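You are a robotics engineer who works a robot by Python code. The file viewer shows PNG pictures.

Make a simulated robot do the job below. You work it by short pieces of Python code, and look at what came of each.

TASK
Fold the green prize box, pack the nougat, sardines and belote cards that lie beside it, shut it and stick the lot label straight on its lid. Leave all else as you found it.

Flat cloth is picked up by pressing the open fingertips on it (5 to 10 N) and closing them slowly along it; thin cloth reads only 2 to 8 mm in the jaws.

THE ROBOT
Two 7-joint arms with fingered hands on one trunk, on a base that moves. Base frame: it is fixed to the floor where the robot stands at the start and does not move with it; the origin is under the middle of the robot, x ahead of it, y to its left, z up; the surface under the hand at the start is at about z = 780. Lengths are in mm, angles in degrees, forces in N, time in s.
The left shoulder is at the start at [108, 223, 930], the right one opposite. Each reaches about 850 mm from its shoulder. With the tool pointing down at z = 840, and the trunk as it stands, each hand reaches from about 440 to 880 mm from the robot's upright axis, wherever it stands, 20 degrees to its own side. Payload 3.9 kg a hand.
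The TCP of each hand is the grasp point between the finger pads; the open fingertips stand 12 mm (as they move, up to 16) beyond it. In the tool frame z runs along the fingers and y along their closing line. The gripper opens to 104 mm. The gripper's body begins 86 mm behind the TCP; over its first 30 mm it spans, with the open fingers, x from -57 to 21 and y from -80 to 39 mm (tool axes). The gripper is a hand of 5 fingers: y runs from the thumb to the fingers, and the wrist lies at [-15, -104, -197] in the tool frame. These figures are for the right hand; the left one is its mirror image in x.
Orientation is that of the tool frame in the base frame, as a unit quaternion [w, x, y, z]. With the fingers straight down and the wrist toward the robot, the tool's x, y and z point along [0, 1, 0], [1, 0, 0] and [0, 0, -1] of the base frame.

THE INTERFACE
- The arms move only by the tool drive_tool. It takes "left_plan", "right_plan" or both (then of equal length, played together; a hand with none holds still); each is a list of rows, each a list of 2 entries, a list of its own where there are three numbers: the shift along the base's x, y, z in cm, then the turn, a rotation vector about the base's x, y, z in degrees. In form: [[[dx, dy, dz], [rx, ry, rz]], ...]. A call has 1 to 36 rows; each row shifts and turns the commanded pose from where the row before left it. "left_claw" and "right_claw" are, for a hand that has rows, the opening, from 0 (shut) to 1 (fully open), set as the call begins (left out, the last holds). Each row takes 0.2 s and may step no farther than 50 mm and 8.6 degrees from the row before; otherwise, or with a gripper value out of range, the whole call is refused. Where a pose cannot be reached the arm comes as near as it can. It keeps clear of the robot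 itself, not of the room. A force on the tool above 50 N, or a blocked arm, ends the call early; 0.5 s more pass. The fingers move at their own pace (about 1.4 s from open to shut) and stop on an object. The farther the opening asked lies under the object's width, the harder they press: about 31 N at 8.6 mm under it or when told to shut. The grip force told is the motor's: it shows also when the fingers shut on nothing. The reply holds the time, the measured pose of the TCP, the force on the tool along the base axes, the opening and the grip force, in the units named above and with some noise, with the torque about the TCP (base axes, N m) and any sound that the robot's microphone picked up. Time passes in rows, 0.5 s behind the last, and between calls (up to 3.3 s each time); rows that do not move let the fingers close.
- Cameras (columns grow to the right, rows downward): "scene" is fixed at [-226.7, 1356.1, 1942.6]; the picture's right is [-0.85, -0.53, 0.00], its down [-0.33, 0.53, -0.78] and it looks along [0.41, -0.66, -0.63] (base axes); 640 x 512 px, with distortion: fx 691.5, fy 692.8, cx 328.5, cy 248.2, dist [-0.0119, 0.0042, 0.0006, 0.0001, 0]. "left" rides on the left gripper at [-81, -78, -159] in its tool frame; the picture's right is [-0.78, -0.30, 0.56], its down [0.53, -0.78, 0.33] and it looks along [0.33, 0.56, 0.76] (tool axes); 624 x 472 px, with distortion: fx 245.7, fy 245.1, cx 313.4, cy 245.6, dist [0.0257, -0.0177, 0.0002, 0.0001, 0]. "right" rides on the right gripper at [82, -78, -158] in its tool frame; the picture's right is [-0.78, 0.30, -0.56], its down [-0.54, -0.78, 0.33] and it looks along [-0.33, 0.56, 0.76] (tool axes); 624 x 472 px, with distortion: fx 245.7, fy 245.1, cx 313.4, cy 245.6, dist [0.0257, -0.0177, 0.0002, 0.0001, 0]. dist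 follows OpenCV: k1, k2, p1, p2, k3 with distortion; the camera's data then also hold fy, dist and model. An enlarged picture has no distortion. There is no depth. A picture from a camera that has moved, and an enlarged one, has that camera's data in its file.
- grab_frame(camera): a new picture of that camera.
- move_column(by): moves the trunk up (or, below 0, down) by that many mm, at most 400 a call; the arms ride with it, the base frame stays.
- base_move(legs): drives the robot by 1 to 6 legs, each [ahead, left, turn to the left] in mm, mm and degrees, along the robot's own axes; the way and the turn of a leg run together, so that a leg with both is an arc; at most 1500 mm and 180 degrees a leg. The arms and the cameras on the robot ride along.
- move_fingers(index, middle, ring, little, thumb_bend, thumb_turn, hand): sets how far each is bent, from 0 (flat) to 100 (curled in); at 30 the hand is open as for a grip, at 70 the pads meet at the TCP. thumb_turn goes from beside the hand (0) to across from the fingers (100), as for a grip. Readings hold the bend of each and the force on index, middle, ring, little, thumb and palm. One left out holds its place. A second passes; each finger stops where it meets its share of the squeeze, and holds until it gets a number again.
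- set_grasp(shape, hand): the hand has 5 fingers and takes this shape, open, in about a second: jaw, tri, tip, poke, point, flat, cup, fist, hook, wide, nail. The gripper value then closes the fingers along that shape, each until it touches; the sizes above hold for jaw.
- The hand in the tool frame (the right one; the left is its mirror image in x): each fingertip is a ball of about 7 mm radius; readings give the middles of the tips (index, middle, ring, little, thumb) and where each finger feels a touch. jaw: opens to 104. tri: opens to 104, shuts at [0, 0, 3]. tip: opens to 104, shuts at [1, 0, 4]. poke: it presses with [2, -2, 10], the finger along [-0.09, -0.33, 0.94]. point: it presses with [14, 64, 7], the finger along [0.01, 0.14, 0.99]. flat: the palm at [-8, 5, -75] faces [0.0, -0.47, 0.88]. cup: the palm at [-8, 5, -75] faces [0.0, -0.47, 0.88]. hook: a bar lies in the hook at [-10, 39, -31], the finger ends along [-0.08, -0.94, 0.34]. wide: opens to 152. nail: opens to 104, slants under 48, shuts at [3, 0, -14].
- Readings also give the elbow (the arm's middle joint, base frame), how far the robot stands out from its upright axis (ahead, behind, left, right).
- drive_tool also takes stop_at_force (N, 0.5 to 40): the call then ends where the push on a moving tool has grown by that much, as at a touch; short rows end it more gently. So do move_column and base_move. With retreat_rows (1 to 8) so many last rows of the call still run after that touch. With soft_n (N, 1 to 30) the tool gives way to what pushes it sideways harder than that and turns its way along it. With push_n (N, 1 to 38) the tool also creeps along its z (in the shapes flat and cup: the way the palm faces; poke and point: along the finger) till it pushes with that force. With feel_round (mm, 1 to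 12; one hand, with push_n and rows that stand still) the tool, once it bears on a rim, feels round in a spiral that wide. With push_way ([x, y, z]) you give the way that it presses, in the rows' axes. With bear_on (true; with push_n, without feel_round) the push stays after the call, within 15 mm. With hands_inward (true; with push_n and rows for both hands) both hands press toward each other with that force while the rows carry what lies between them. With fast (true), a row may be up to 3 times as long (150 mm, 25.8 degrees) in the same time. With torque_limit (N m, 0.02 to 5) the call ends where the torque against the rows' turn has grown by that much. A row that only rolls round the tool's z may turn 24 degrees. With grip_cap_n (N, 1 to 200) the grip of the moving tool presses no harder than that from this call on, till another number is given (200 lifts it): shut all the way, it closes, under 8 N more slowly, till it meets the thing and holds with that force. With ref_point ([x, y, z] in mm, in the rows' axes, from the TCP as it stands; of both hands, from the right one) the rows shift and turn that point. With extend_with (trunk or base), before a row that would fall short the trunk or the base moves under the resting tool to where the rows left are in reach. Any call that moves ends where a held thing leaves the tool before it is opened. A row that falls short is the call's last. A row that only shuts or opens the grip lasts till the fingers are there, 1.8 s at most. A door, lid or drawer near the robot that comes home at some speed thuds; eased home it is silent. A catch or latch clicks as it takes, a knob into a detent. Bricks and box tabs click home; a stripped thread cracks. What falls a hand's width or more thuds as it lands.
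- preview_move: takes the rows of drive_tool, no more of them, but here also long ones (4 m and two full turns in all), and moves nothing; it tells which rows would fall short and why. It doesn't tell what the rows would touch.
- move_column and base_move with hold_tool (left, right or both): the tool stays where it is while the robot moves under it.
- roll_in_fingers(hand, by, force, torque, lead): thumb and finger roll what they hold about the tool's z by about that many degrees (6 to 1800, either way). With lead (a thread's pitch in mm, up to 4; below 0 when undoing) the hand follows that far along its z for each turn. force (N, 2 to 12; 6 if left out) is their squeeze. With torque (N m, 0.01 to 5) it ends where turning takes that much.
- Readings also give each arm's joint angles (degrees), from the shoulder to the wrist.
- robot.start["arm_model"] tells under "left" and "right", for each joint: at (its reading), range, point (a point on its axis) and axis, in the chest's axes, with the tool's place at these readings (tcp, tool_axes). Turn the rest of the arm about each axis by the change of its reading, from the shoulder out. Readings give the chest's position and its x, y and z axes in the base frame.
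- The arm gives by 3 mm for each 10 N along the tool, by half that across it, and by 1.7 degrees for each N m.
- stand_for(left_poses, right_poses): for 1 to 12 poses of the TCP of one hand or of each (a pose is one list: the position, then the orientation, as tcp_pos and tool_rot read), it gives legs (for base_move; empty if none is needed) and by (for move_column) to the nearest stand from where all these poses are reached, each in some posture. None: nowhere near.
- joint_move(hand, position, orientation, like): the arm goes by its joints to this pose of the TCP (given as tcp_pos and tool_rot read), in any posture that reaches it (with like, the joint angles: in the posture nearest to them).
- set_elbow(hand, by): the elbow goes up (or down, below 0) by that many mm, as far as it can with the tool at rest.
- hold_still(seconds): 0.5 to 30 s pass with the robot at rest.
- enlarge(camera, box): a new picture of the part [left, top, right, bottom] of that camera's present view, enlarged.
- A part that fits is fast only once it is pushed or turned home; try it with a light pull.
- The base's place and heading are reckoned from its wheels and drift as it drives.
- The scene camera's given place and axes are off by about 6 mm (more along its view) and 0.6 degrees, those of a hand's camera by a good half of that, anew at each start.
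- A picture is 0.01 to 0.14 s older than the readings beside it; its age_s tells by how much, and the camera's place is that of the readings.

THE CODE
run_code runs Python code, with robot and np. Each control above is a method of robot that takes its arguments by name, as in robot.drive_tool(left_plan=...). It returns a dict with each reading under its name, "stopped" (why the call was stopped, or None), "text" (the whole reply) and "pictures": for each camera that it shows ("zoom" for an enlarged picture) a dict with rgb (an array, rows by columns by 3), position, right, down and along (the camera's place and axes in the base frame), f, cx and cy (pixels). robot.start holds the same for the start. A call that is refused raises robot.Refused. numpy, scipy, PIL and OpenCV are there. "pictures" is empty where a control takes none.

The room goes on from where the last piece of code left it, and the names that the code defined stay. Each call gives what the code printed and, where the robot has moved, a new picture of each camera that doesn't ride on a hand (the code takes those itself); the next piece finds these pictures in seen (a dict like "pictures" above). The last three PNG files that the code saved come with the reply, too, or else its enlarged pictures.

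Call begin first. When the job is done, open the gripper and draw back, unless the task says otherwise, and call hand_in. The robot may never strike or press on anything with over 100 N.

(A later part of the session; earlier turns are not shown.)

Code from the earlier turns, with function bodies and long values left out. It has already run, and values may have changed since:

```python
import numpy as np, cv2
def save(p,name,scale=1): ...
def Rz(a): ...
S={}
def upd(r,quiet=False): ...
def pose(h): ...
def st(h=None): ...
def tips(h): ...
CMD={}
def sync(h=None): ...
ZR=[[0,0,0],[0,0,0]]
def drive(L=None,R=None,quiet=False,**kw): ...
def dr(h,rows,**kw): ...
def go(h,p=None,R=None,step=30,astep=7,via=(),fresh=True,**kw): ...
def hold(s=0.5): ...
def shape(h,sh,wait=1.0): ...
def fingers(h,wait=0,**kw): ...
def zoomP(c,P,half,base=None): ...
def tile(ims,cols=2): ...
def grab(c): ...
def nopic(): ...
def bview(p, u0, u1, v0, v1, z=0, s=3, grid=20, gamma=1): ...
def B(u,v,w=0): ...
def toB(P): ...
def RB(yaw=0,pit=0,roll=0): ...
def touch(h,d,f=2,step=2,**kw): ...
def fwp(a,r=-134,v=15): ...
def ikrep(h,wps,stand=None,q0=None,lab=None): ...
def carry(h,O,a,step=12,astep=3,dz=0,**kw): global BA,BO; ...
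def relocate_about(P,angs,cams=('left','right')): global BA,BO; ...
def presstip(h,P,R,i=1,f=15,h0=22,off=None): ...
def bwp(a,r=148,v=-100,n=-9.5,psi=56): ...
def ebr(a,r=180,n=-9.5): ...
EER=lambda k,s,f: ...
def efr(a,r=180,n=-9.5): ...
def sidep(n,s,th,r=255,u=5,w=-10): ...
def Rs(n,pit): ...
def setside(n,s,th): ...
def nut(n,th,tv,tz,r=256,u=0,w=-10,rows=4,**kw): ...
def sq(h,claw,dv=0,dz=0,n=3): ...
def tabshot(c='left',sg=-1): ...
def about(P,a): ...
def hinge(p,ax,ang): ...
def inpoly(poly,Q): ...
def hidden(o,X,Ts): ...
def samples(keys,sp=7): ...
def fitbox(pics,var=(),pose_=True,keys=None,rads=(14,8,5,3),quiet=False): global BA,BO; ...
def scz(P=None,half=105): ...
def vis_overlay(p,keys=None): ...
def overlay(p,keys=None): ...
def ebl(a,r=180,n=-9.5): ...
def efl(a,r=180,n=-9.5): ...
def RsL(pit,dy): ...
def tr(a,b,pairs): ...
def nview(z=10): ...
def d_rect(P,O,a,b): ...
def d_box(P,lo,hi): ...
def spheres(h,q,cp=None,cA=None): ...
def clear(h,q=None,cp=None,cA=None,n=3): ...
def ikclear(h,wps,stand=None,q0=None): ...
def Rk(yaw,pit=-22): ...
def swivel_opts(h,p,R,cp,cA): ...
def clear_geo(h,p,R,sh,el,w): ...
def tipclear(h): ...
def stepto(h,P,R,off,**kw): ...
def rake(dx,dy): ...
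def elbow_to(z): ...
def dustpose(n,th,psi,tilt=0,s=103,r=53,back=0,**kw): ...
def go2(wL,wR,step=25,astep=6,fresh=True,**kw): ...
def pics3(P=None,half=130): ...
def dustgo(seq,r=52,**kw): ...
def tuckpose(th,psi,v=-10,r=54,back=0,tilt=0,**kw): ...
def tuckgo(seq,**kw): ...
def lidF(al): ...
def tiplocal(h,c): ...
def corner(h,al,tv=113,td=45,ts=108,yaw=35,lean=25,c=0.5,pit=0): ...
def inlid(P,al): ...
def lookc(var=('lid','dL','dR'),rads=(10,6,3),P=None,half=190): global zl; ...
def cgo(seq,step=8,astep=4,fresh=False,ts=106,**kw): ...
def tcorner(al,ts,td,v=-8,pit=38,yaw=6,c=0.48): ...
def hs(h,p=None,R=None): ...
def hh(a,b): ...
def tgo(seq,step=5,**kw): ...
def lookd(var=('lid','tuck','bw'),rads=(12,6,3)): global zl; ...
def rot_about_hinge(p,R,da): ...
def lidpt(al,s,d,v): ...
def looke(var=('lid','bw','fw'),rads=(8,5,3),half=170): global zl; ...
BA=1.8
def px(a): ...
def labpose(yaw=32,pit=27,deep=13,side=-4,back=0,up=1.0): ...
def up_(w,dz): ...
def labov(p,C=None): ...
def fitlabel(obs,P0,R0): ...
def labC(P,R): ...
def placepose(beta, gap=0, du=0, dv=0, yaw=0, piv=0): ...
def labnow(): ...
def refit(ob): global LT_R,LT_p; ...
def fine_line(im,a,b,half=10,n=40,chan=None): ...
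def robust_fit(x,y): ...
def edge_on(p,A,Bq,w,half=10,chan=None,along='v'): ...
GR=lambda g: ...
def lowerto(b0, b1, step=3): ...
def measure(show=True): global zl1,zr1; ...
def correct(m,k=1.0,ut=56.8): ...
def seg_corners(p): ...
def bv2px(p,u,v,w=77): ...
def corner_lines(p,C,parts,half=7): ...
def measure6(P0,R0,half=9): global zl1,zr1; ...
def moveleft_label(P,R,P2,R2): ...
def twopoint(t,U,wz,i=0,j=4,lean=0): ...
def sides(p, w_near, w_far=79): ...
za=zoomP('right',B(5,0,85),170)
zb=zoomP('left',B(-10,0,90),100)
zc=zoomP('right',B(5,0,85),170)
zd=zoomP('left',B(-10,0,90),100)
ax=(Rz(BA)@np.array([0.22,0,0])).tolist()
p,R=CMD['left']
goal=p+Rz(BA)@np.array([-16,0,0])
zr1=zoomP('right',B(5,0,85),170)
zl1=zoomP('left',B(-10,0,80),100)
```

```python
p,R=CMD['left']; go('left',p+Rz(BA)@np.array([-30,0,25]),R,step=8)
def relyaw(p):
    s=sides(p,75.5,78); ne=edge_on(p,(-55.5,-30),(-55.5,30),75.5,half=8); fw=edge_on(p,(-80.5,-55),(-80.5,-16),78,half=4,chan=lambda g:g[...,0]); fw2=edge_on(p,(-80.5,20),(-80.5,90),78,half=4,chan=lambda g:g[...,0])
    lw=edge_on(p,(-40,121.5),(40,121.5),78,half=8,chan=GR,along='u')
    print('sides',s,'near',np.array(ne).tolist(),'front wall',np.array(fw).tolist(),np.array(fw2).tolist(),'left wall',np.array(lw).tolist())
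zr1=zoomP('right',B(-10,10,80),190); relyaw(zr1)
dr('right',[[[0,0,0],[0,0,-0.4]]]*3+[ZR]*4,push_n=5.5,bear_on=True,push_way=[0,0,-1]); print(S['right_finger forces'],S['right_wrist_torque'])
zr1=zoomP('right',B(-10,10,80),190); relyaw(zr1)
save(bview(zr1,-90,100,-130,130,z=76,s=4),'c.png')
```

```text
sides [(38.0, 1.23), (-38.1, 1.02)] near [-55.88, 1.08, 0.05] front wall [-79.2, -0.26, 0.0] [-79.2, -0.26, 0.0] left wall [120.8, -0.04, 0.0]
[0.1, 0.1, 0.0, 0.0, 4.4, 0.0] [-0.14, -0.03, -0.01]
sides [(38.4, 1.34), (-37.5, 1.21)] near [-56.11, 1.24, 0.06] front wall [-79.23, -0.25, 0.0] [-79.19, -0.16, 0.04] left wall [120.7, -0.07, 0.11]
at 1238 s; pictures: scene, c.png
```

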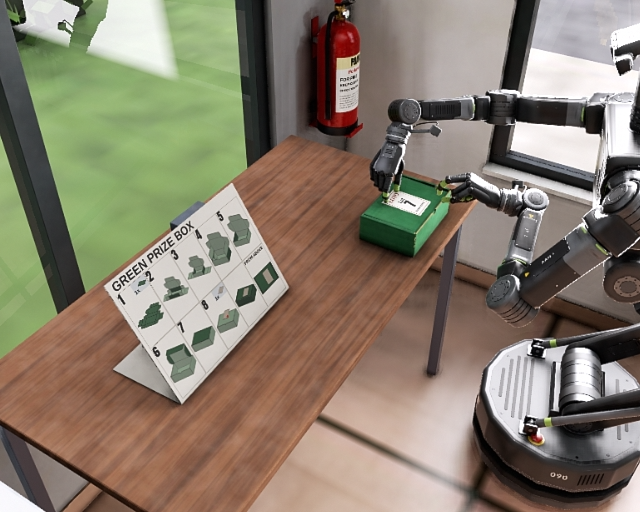

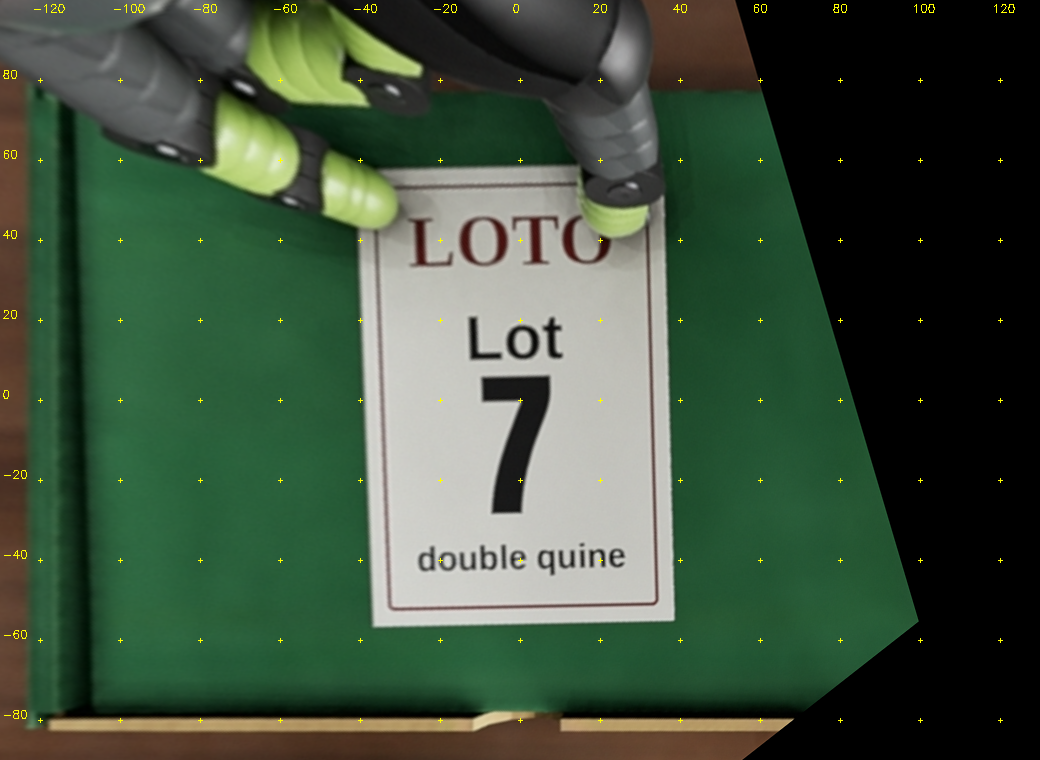

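```python
def balance(f=7):
    for k in range(8):
        ff=S['right_finger forces']
        if min(ff[0],ff[4])>0.25*f: break
        sgn=1 if ff[0]>ff[4] else -1
        ax=(Rz(BA)@np.array([sgn*0.25,0,0])).tolist()
        dr('right',[[[0,0,0],ax]]+[ZR]*5,push_n=f,bear_on=True,push_way=[0,0,-1])
    print('bal',S['right_finger forces'])
balance(8)
for k in range(2):
    dr('right',[[[0,0,0],[0,0,-0.4]]]*3+[ZR]*3,push_n=8,bear_on=True,push_way=[0,0,-1]); print(S['right_finger forces'],S['right_wrist_torque'],toB(tips('right'))[[0,4]].round(1).tolist())
    zr1=zoomP('right',B(-10,10,80),190); relyaw(zr1)
save(bview(zr1,-90,100,-130,130,z=76,s=4),'c.png')
```

```text
bal [4.5, 0.1, 0.1, 0.1, 3.9, 0.0]
[1.3, 0.0, 0.1, 0.0, 6.3, 0.0] [-0.12, -0.02, -0.03] [[49.9, 31.0, 84.7], [47.7, -26.0, 86.1]]
sides [(37.7, 1.3), (-38.0, 1.23)] near [-54.82, 1.18, 0.06] front wall [-80.83, 0.05, 0.04] [-80.81, 0.03, 0.05] left wall [120.08, 0.0, 0.16]
[5.4, 0.0, 0.0, 0.1, 3.1, 0.0] [0.05, 0.02, 0.05] [[50.2, 31.3, 84.7], [46.5, -27.8, 85.4]]
sides [(38.1, 1.16), (-37.9, 1.04)] near [-54.92, 1.11, 0.03] front wall [-81.05, -0.03, 0.04] [-81.09, -0.09, 0.05] left wall [120.98, -0.17, 0.12]
at 1245 s; pictures: scene, c.png
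```

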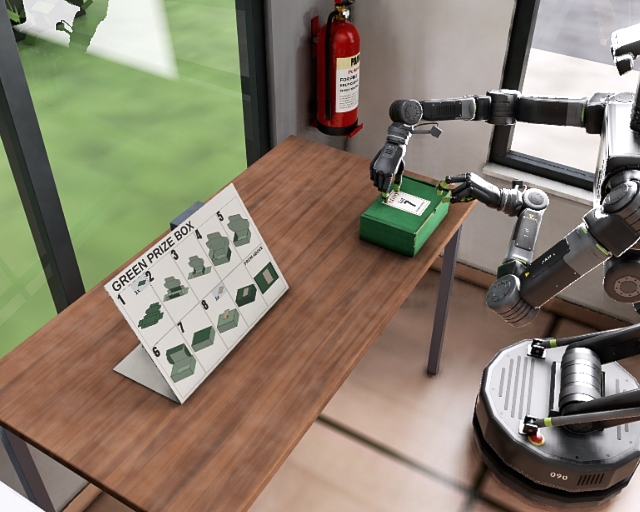

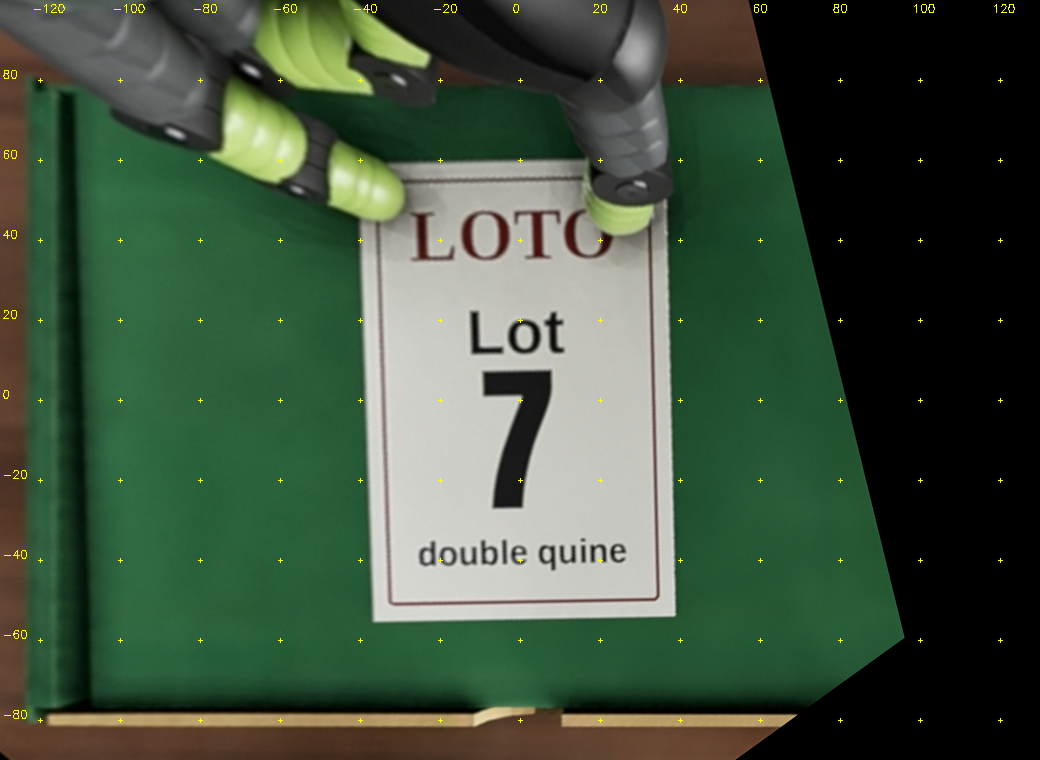

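```python
p,R=pose('left')
go('left',B(-10,230,190),RB(-50,-25),via=[(B(-130,60,170),R),(B(-100,200,190),RB(-20,-40))],claw=0.6)
dr('right',[ZR]*8,push_n=11,push_way=[0,0,-1]); print('far',S['right_finger forces'])
def lift(h,dz):
    sync(h); p,R=CMD[h]
    for _ in range(3):
        r=go(h,p+[0,0,dz],R,step=4,quiet=True)
        if not r.get('stopped'): break
Rp=Rz(2.4)@pose('right')[1]
def presslabel(u,v=0,f=11,R=None):
    R=Rp if R is None else R
    t=np.array(S['right_fingertips']); mid=(t[0]+t[4])/2
    go('right',B(u,v,93)-R@mid,R,step=10)
    touch('right',(0,0,-16),f=2.5,step=1.5,quiet=True)
    dr('right',[ZR]*8,push_n=f,push_way=[0,0,-1]); print(u,toB(tips('right'))[[0,4]].round(1).tolist(),S['right_finger forces'],S['right_mean force'])
    lift('right',9)
lift('right',9)
for u in (24,0,-24,-46): presslabel(u)
zl1=zoomP('left',B(0,0,76),130); zr1=zoomP('right',B(-10,10,80),190)
save(tile([zl1,zr1],2),'a.png',1.5)
```

```text
far [4.2, 0.0, 0.1, 0.0, 6.3, 0.1]
  err right (array([-0.6, -3.5, -5.6]), array([-0.3,  0.2,  0.1]))
24 [[24.8, 31.0, 85.3], [23.7, -27.7, 85.3]] [8.2, 0.0, 0.0, 0.1, 2.7, 0.1] [-0.68, -1.58, 9.55]
  err right (array([-0.6,  0.6, -6.8]), array([0.2, 0.2, 0.1]))
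0 [[1.0, 27.2, 83.0], [0.2, -31.5, 84.5]] [4.4, 0.1, 0.0, 0.1, 6.9, 0.0] [-0.84, -0.22, 9.59]
  err right (array([ 2. ,  0.1, -4. ]), array([0. , 0. , 0.1]))
-24 [[-25.4, 28.3, 82.7], [-26.9, -29.1, 82.7]] [3.6, 0.0, 0.1, 0.1, 6.7, 0.0] [0.41, -0.39, 9.73]
  err right (array([-0.4, -1.6, -4.9]), array([-0.1, -0. ,  0.1]))
-46 [[-45.3, 29.7, 83.0], [-46.6, -29.1, 83.0]] [4.4, 0.0, 0.1, 0.0, 6.4, 0.1] [-0.24, -1.25, 9.62]
  err right (array([-1.2,  0.6, -8.1]), array([-0.1,  0.2,  0.2]))
at 1278 s; pictures: scene, a.png
```

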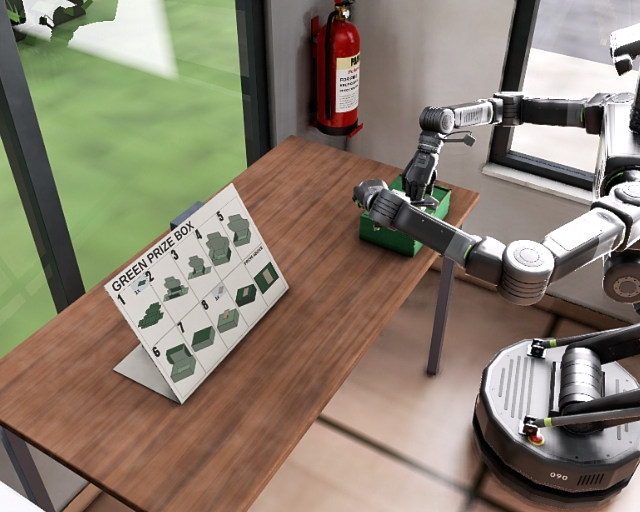

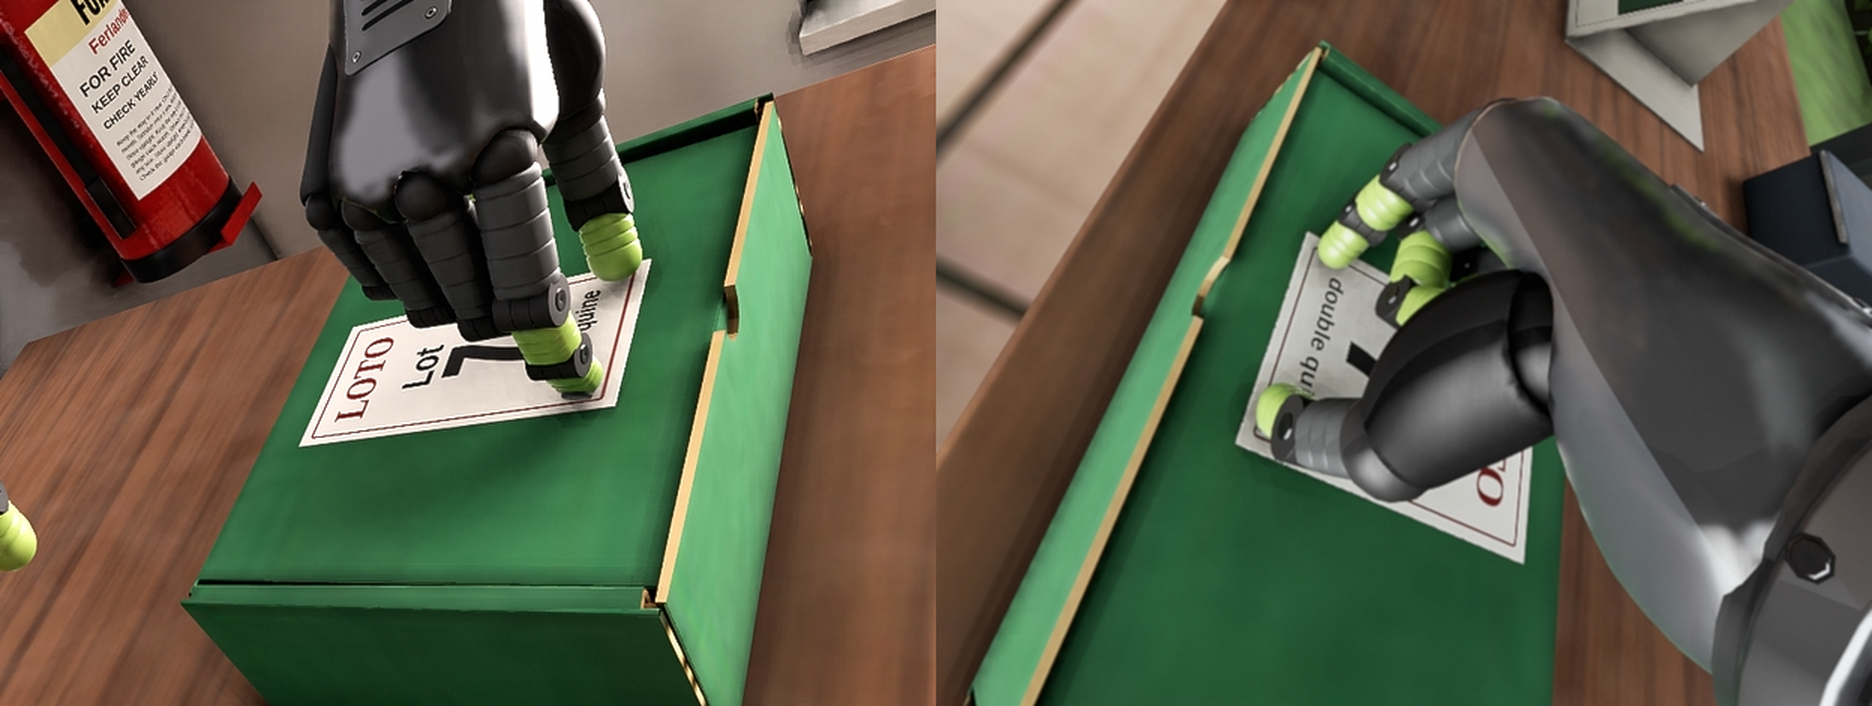

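```python
lift('right',12); print(toB(tips('right'))[[0,4]].round(1).tolist())
dr('right',[ZR]*6,claw=0.1); t=np.array(S['right_fingertips']); mid=(t[0]+t[4])/2
go('right',B(-45,0,94)-Rp@mid,Rp,step=6)
touch('right',(0,0,-18),f=2.5,step=1.5,quiet=True)
dr('right',[ZR]*8,push_n=8,bear_on=True,push_way=[0,0,-1]); print(toB(tips('right'))[[0,4]].round(1).tolist(),S['right_finger forces'])
d=(Rz(BA)@np.array([0.45,0,0])).tolist()
r=dr('right',[[d,[0,0,0]]]*20+[ZR]*3,push_n=7,push_way=[0,0,-1]); print(toB(tips('right'))[[0,4]].round(1).tolist(),S['right_finger forces'],S['right_wrist_force'])
lift('right',22); print(toB(tips('right'))[[0,4]].round(1).tolist())
go('right',B(105,-10,175),RB(80,5),step=15); hold(1)
zr1=zoomP('right',B(0,0,76),200); zl1=zoomP('left',B(0,0,76),130)
relyaw(zr1); print('back',edge_on(zr1,(77,-50),(77,90),77.5,half=10,chan=GR),'far',edge_on(zr1,(58,-30),(58,30),78,half=10))
save(bview(zr1,-95,100,-135,135,z=76,s=4),'c.png'); save(zl1,'a.png',2)
```

```text
[[-45.5, 31.3, 97.0], [-46.2, -27.1, 98.3]]
[[-45.9, 10.3, 82.8], [-45.4, -13.7, 83.1]] [3.0, 0.1, 0.0, 0.1, 4.0, 0.0]
[[43.2, 6.7, 84.9], [43.3, -11.8, 85.3]] [3.6, 0.0, 0.1, 0.1, 3.4, 0.0] [-0.8, -0.6, 6.6]
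  err right (array([-0.8, -0.4, -3.7]), array([-0.1,  0.1,  0.1]))
[[43.5, 10.5, 102.5], [44.2, -15.0, 103.8]]
sides [(38.6, 1.43), (-37.5, 1.18)] near [-53.95, 1.12, 0.06] front wall [-80.15, 0.0, 0.06] [-80.19, 0.01, 0.06] left wall [121.5, 0.06, 0.19]
back (np.float64(78.73), np.float64(0.05), 0.13) far (np.float64(59.72), np.float64(1.11), 0.12)
at 1296 s; pictures: scene, c.png, a.png
```

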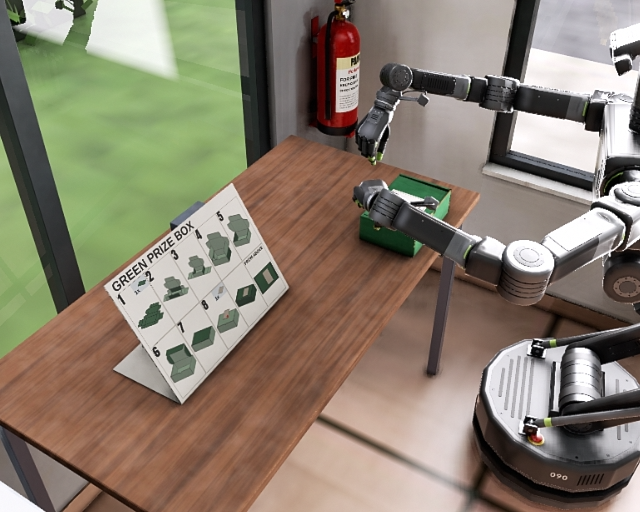

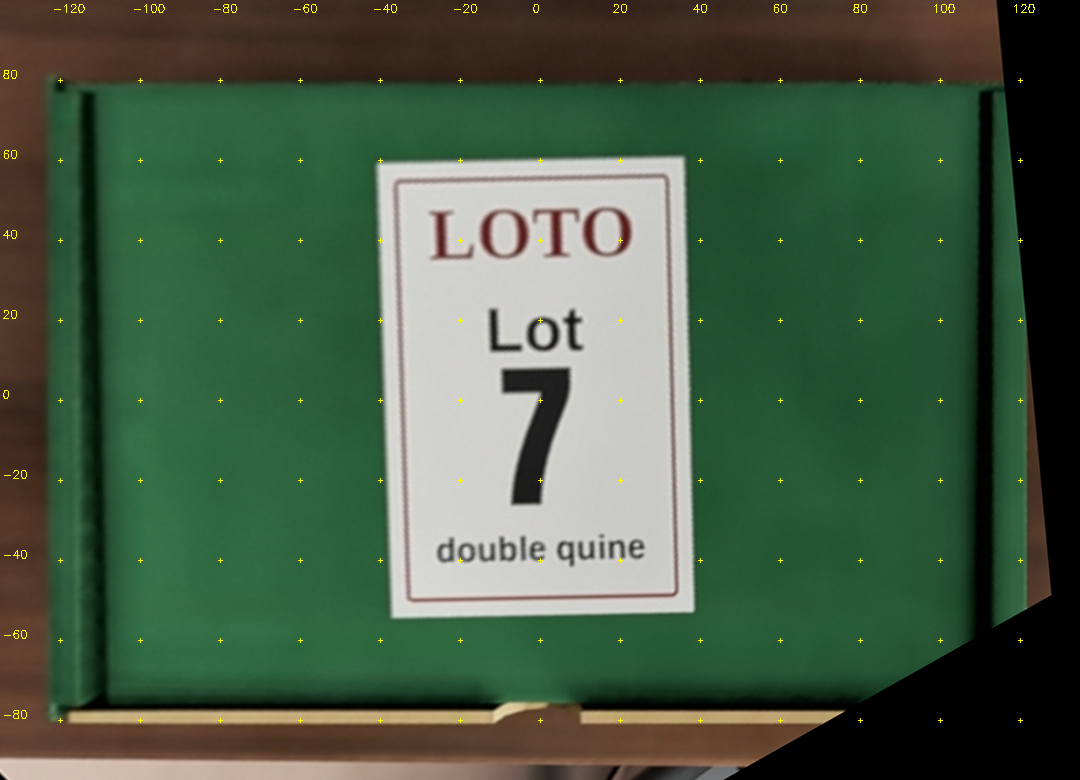

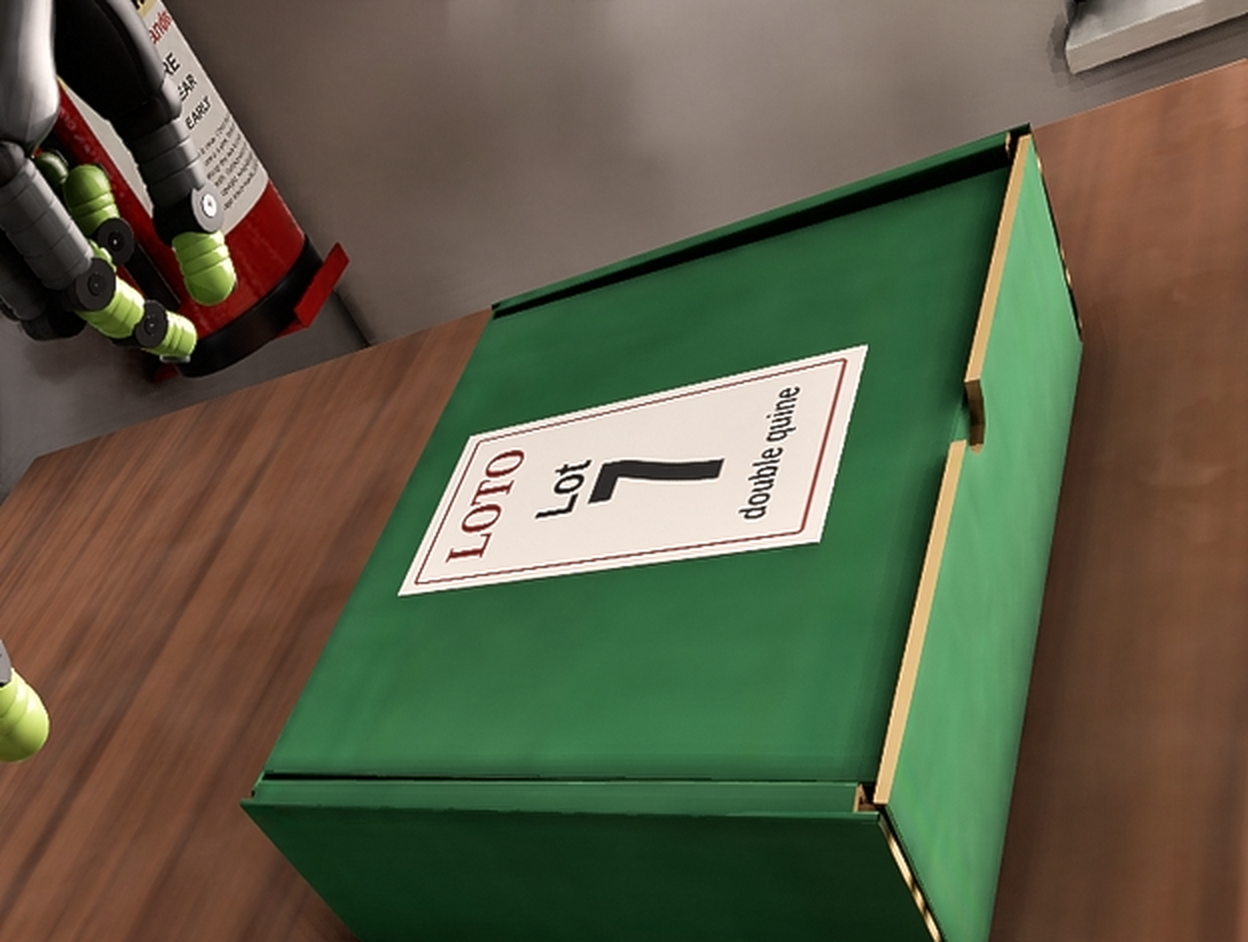

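```python
z_before=scz(B(0,0,60),50)
sync()
go2([(B(-40,250,300),None)],[(B(20,-150,300),RB(55,-5))])
shape('right','jaw',0); shape('left','jaw',0)
drive(L=[ZR]*3,R=[ZR]*3,left_claw=1,right_claw=1,grip_cap_n=200)
upd(robot.base_move(legs=[[-200,60,0]])); sync()
z1=scz(B(0,0,60),50); hold(30); z2=scz(B(0,0,60),50)
st(); print(S['robot x, y, heading'])
a=np.asarray(robot.start['pictures']['scene']['rgb']); b=np.asarray(grab('scene')['rgb'])
save(tile([a,b],2),'a.png',1.5); save(tile([z1,z2],2),'b.png',1.5)
print('box change in 30 s',np.percentile(np.abs(cv2.GaussianBlur(z1['rgb'].astype(np.float32),(0,0),2)-cv2.GaussianBlur(z2['rgb'].astype(np.float32),(0,0),2)),[50,99,99.9]))
d=np.abs(cv2.GaussianBlur(a.astype(np.float32),(0,0),1)-cv2.GaussianBlur(b.astype(np.float32),(0,0),1)).max(2)
save(np.repeat(np.clip(d*4,0,255)[...,None],3,2),'c.png',1.5)
```

```text
err left (array([ 0.2, -1.8,  2.5]), array([0., 0., 0.]))
left p [153.7, 161.2, 1083.2] F [-1.2, -0.1, 0.1] T [0.03, 0.0, 0.01] ff [0.0, 0.1, 0.1, 0.1, 0.0, 0.1] bend [31.0, 30.0, 30.0, 30.0, 33.0, 97.0] j [102, 58, -78, 78, 133, -61, -47] elb [-245, 314, 1129]
right p [224.7, -233.3, 1083.8] F [-0.5, -0.9, 0.2] T [-0.01, -0.01, 0.01] ff [0.1, 0.0, 0.0, 0.0, 0.0, 0.0] bend [31.0, 30.0, 30.0, 30.0, 33.0, 97.0] j [95, 45, -58, 97, 86, -80, 10] elb [52, -575, 1114]
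[-335.4, -227.7, 15.1]
box change in 30 s [0.17779922 1.6412838  6.93922357]
at 1335 s; pictures: scene, a.png, b.png, c.png
```

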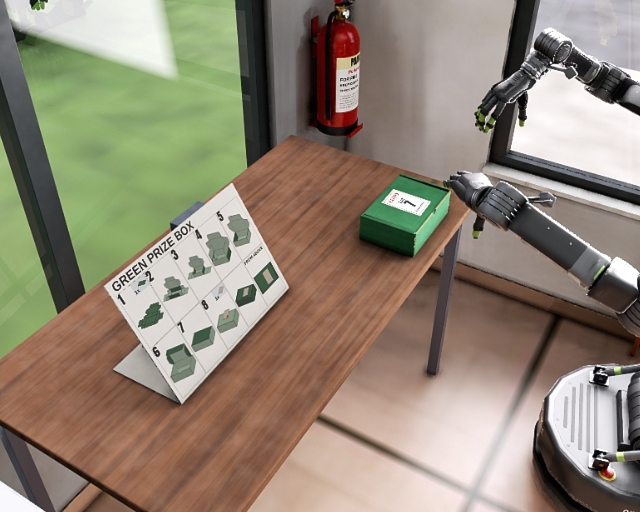

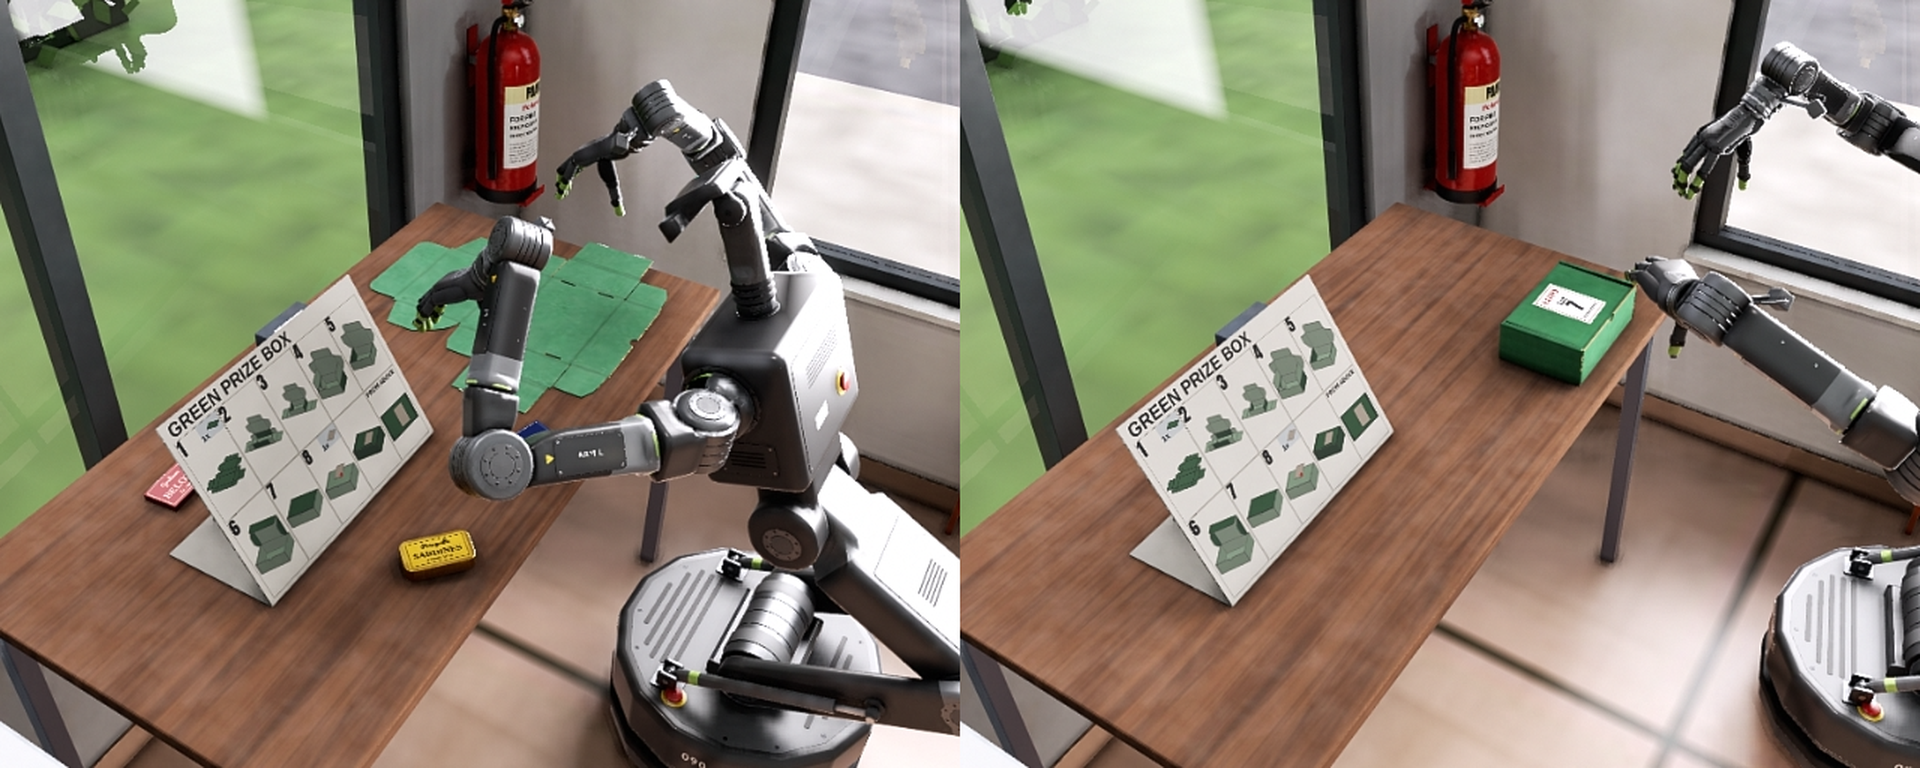

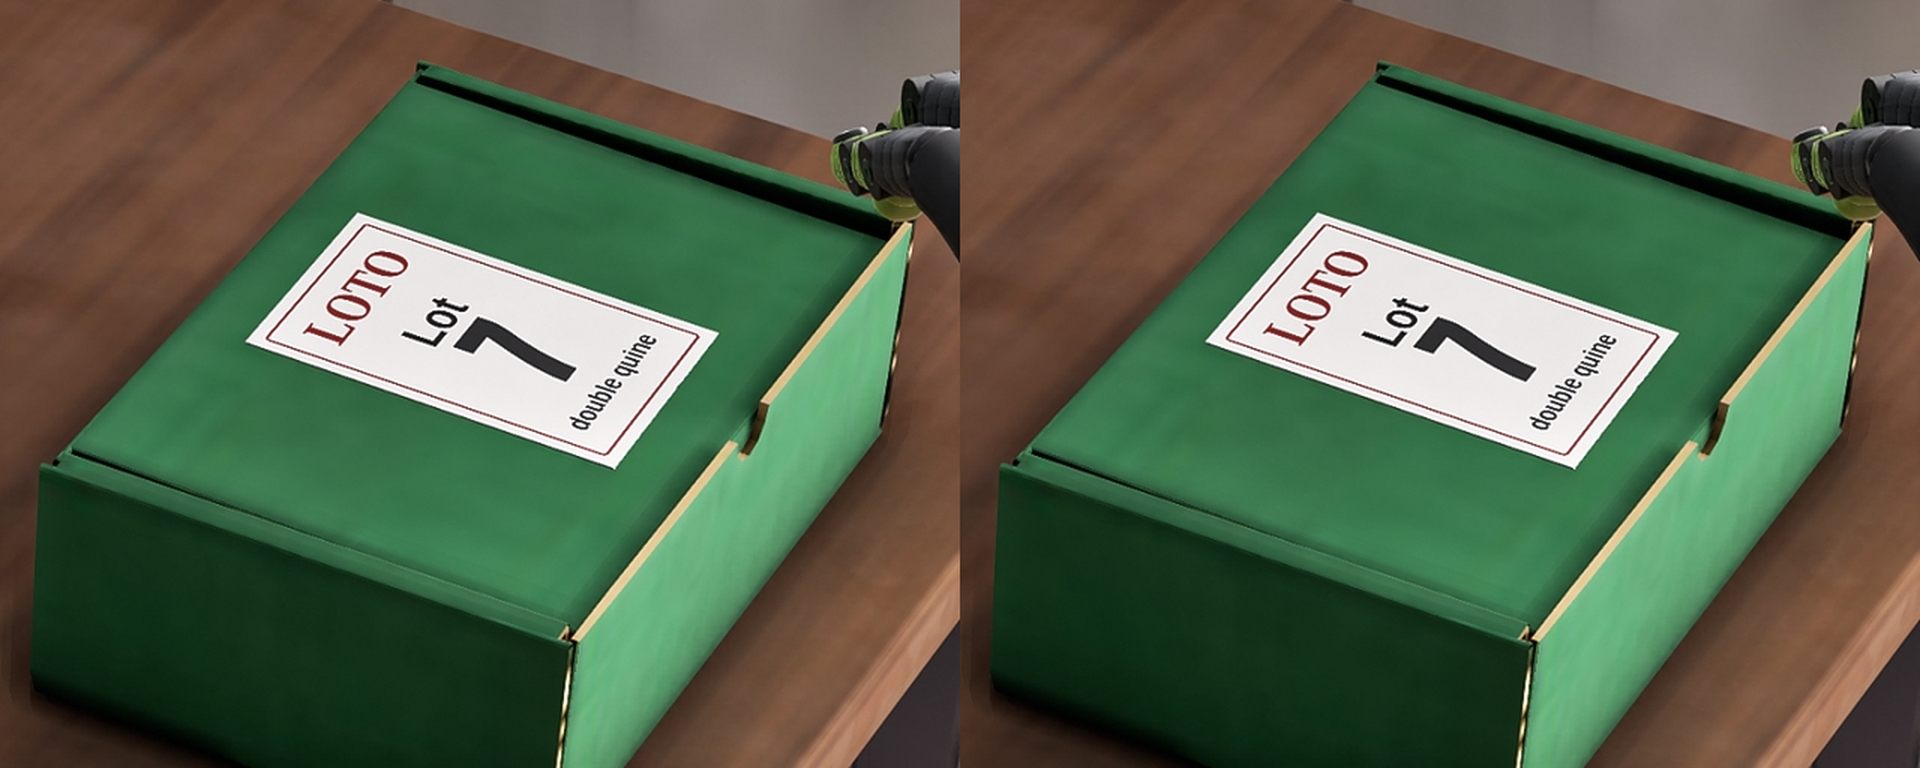

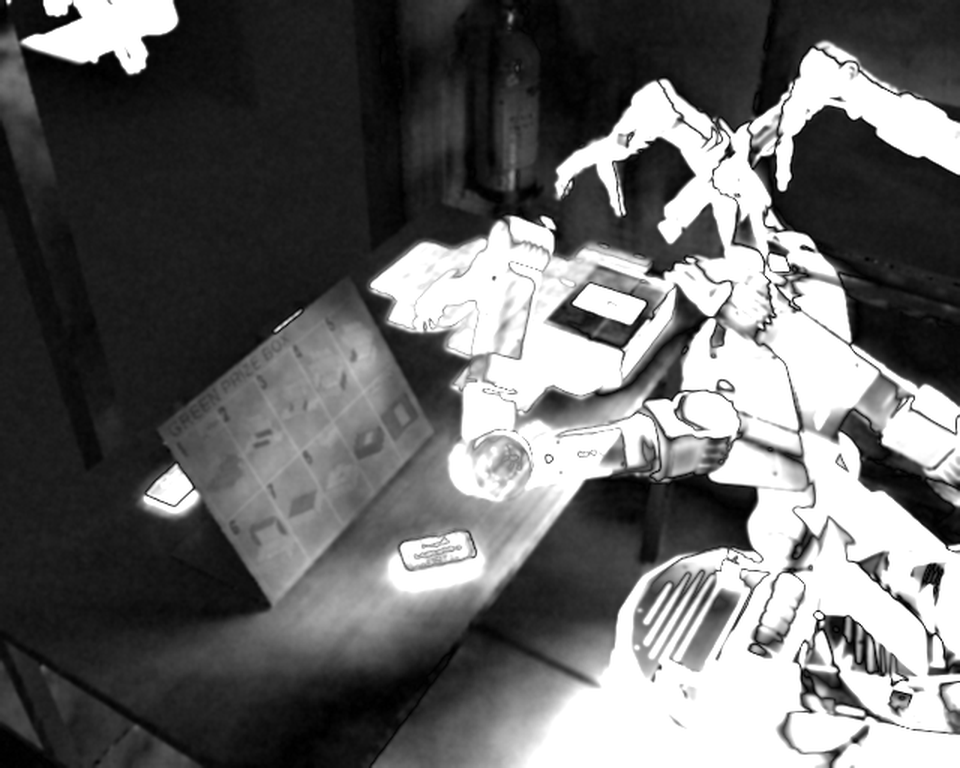

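Request:
hand_in()

```text
Handed in.
```

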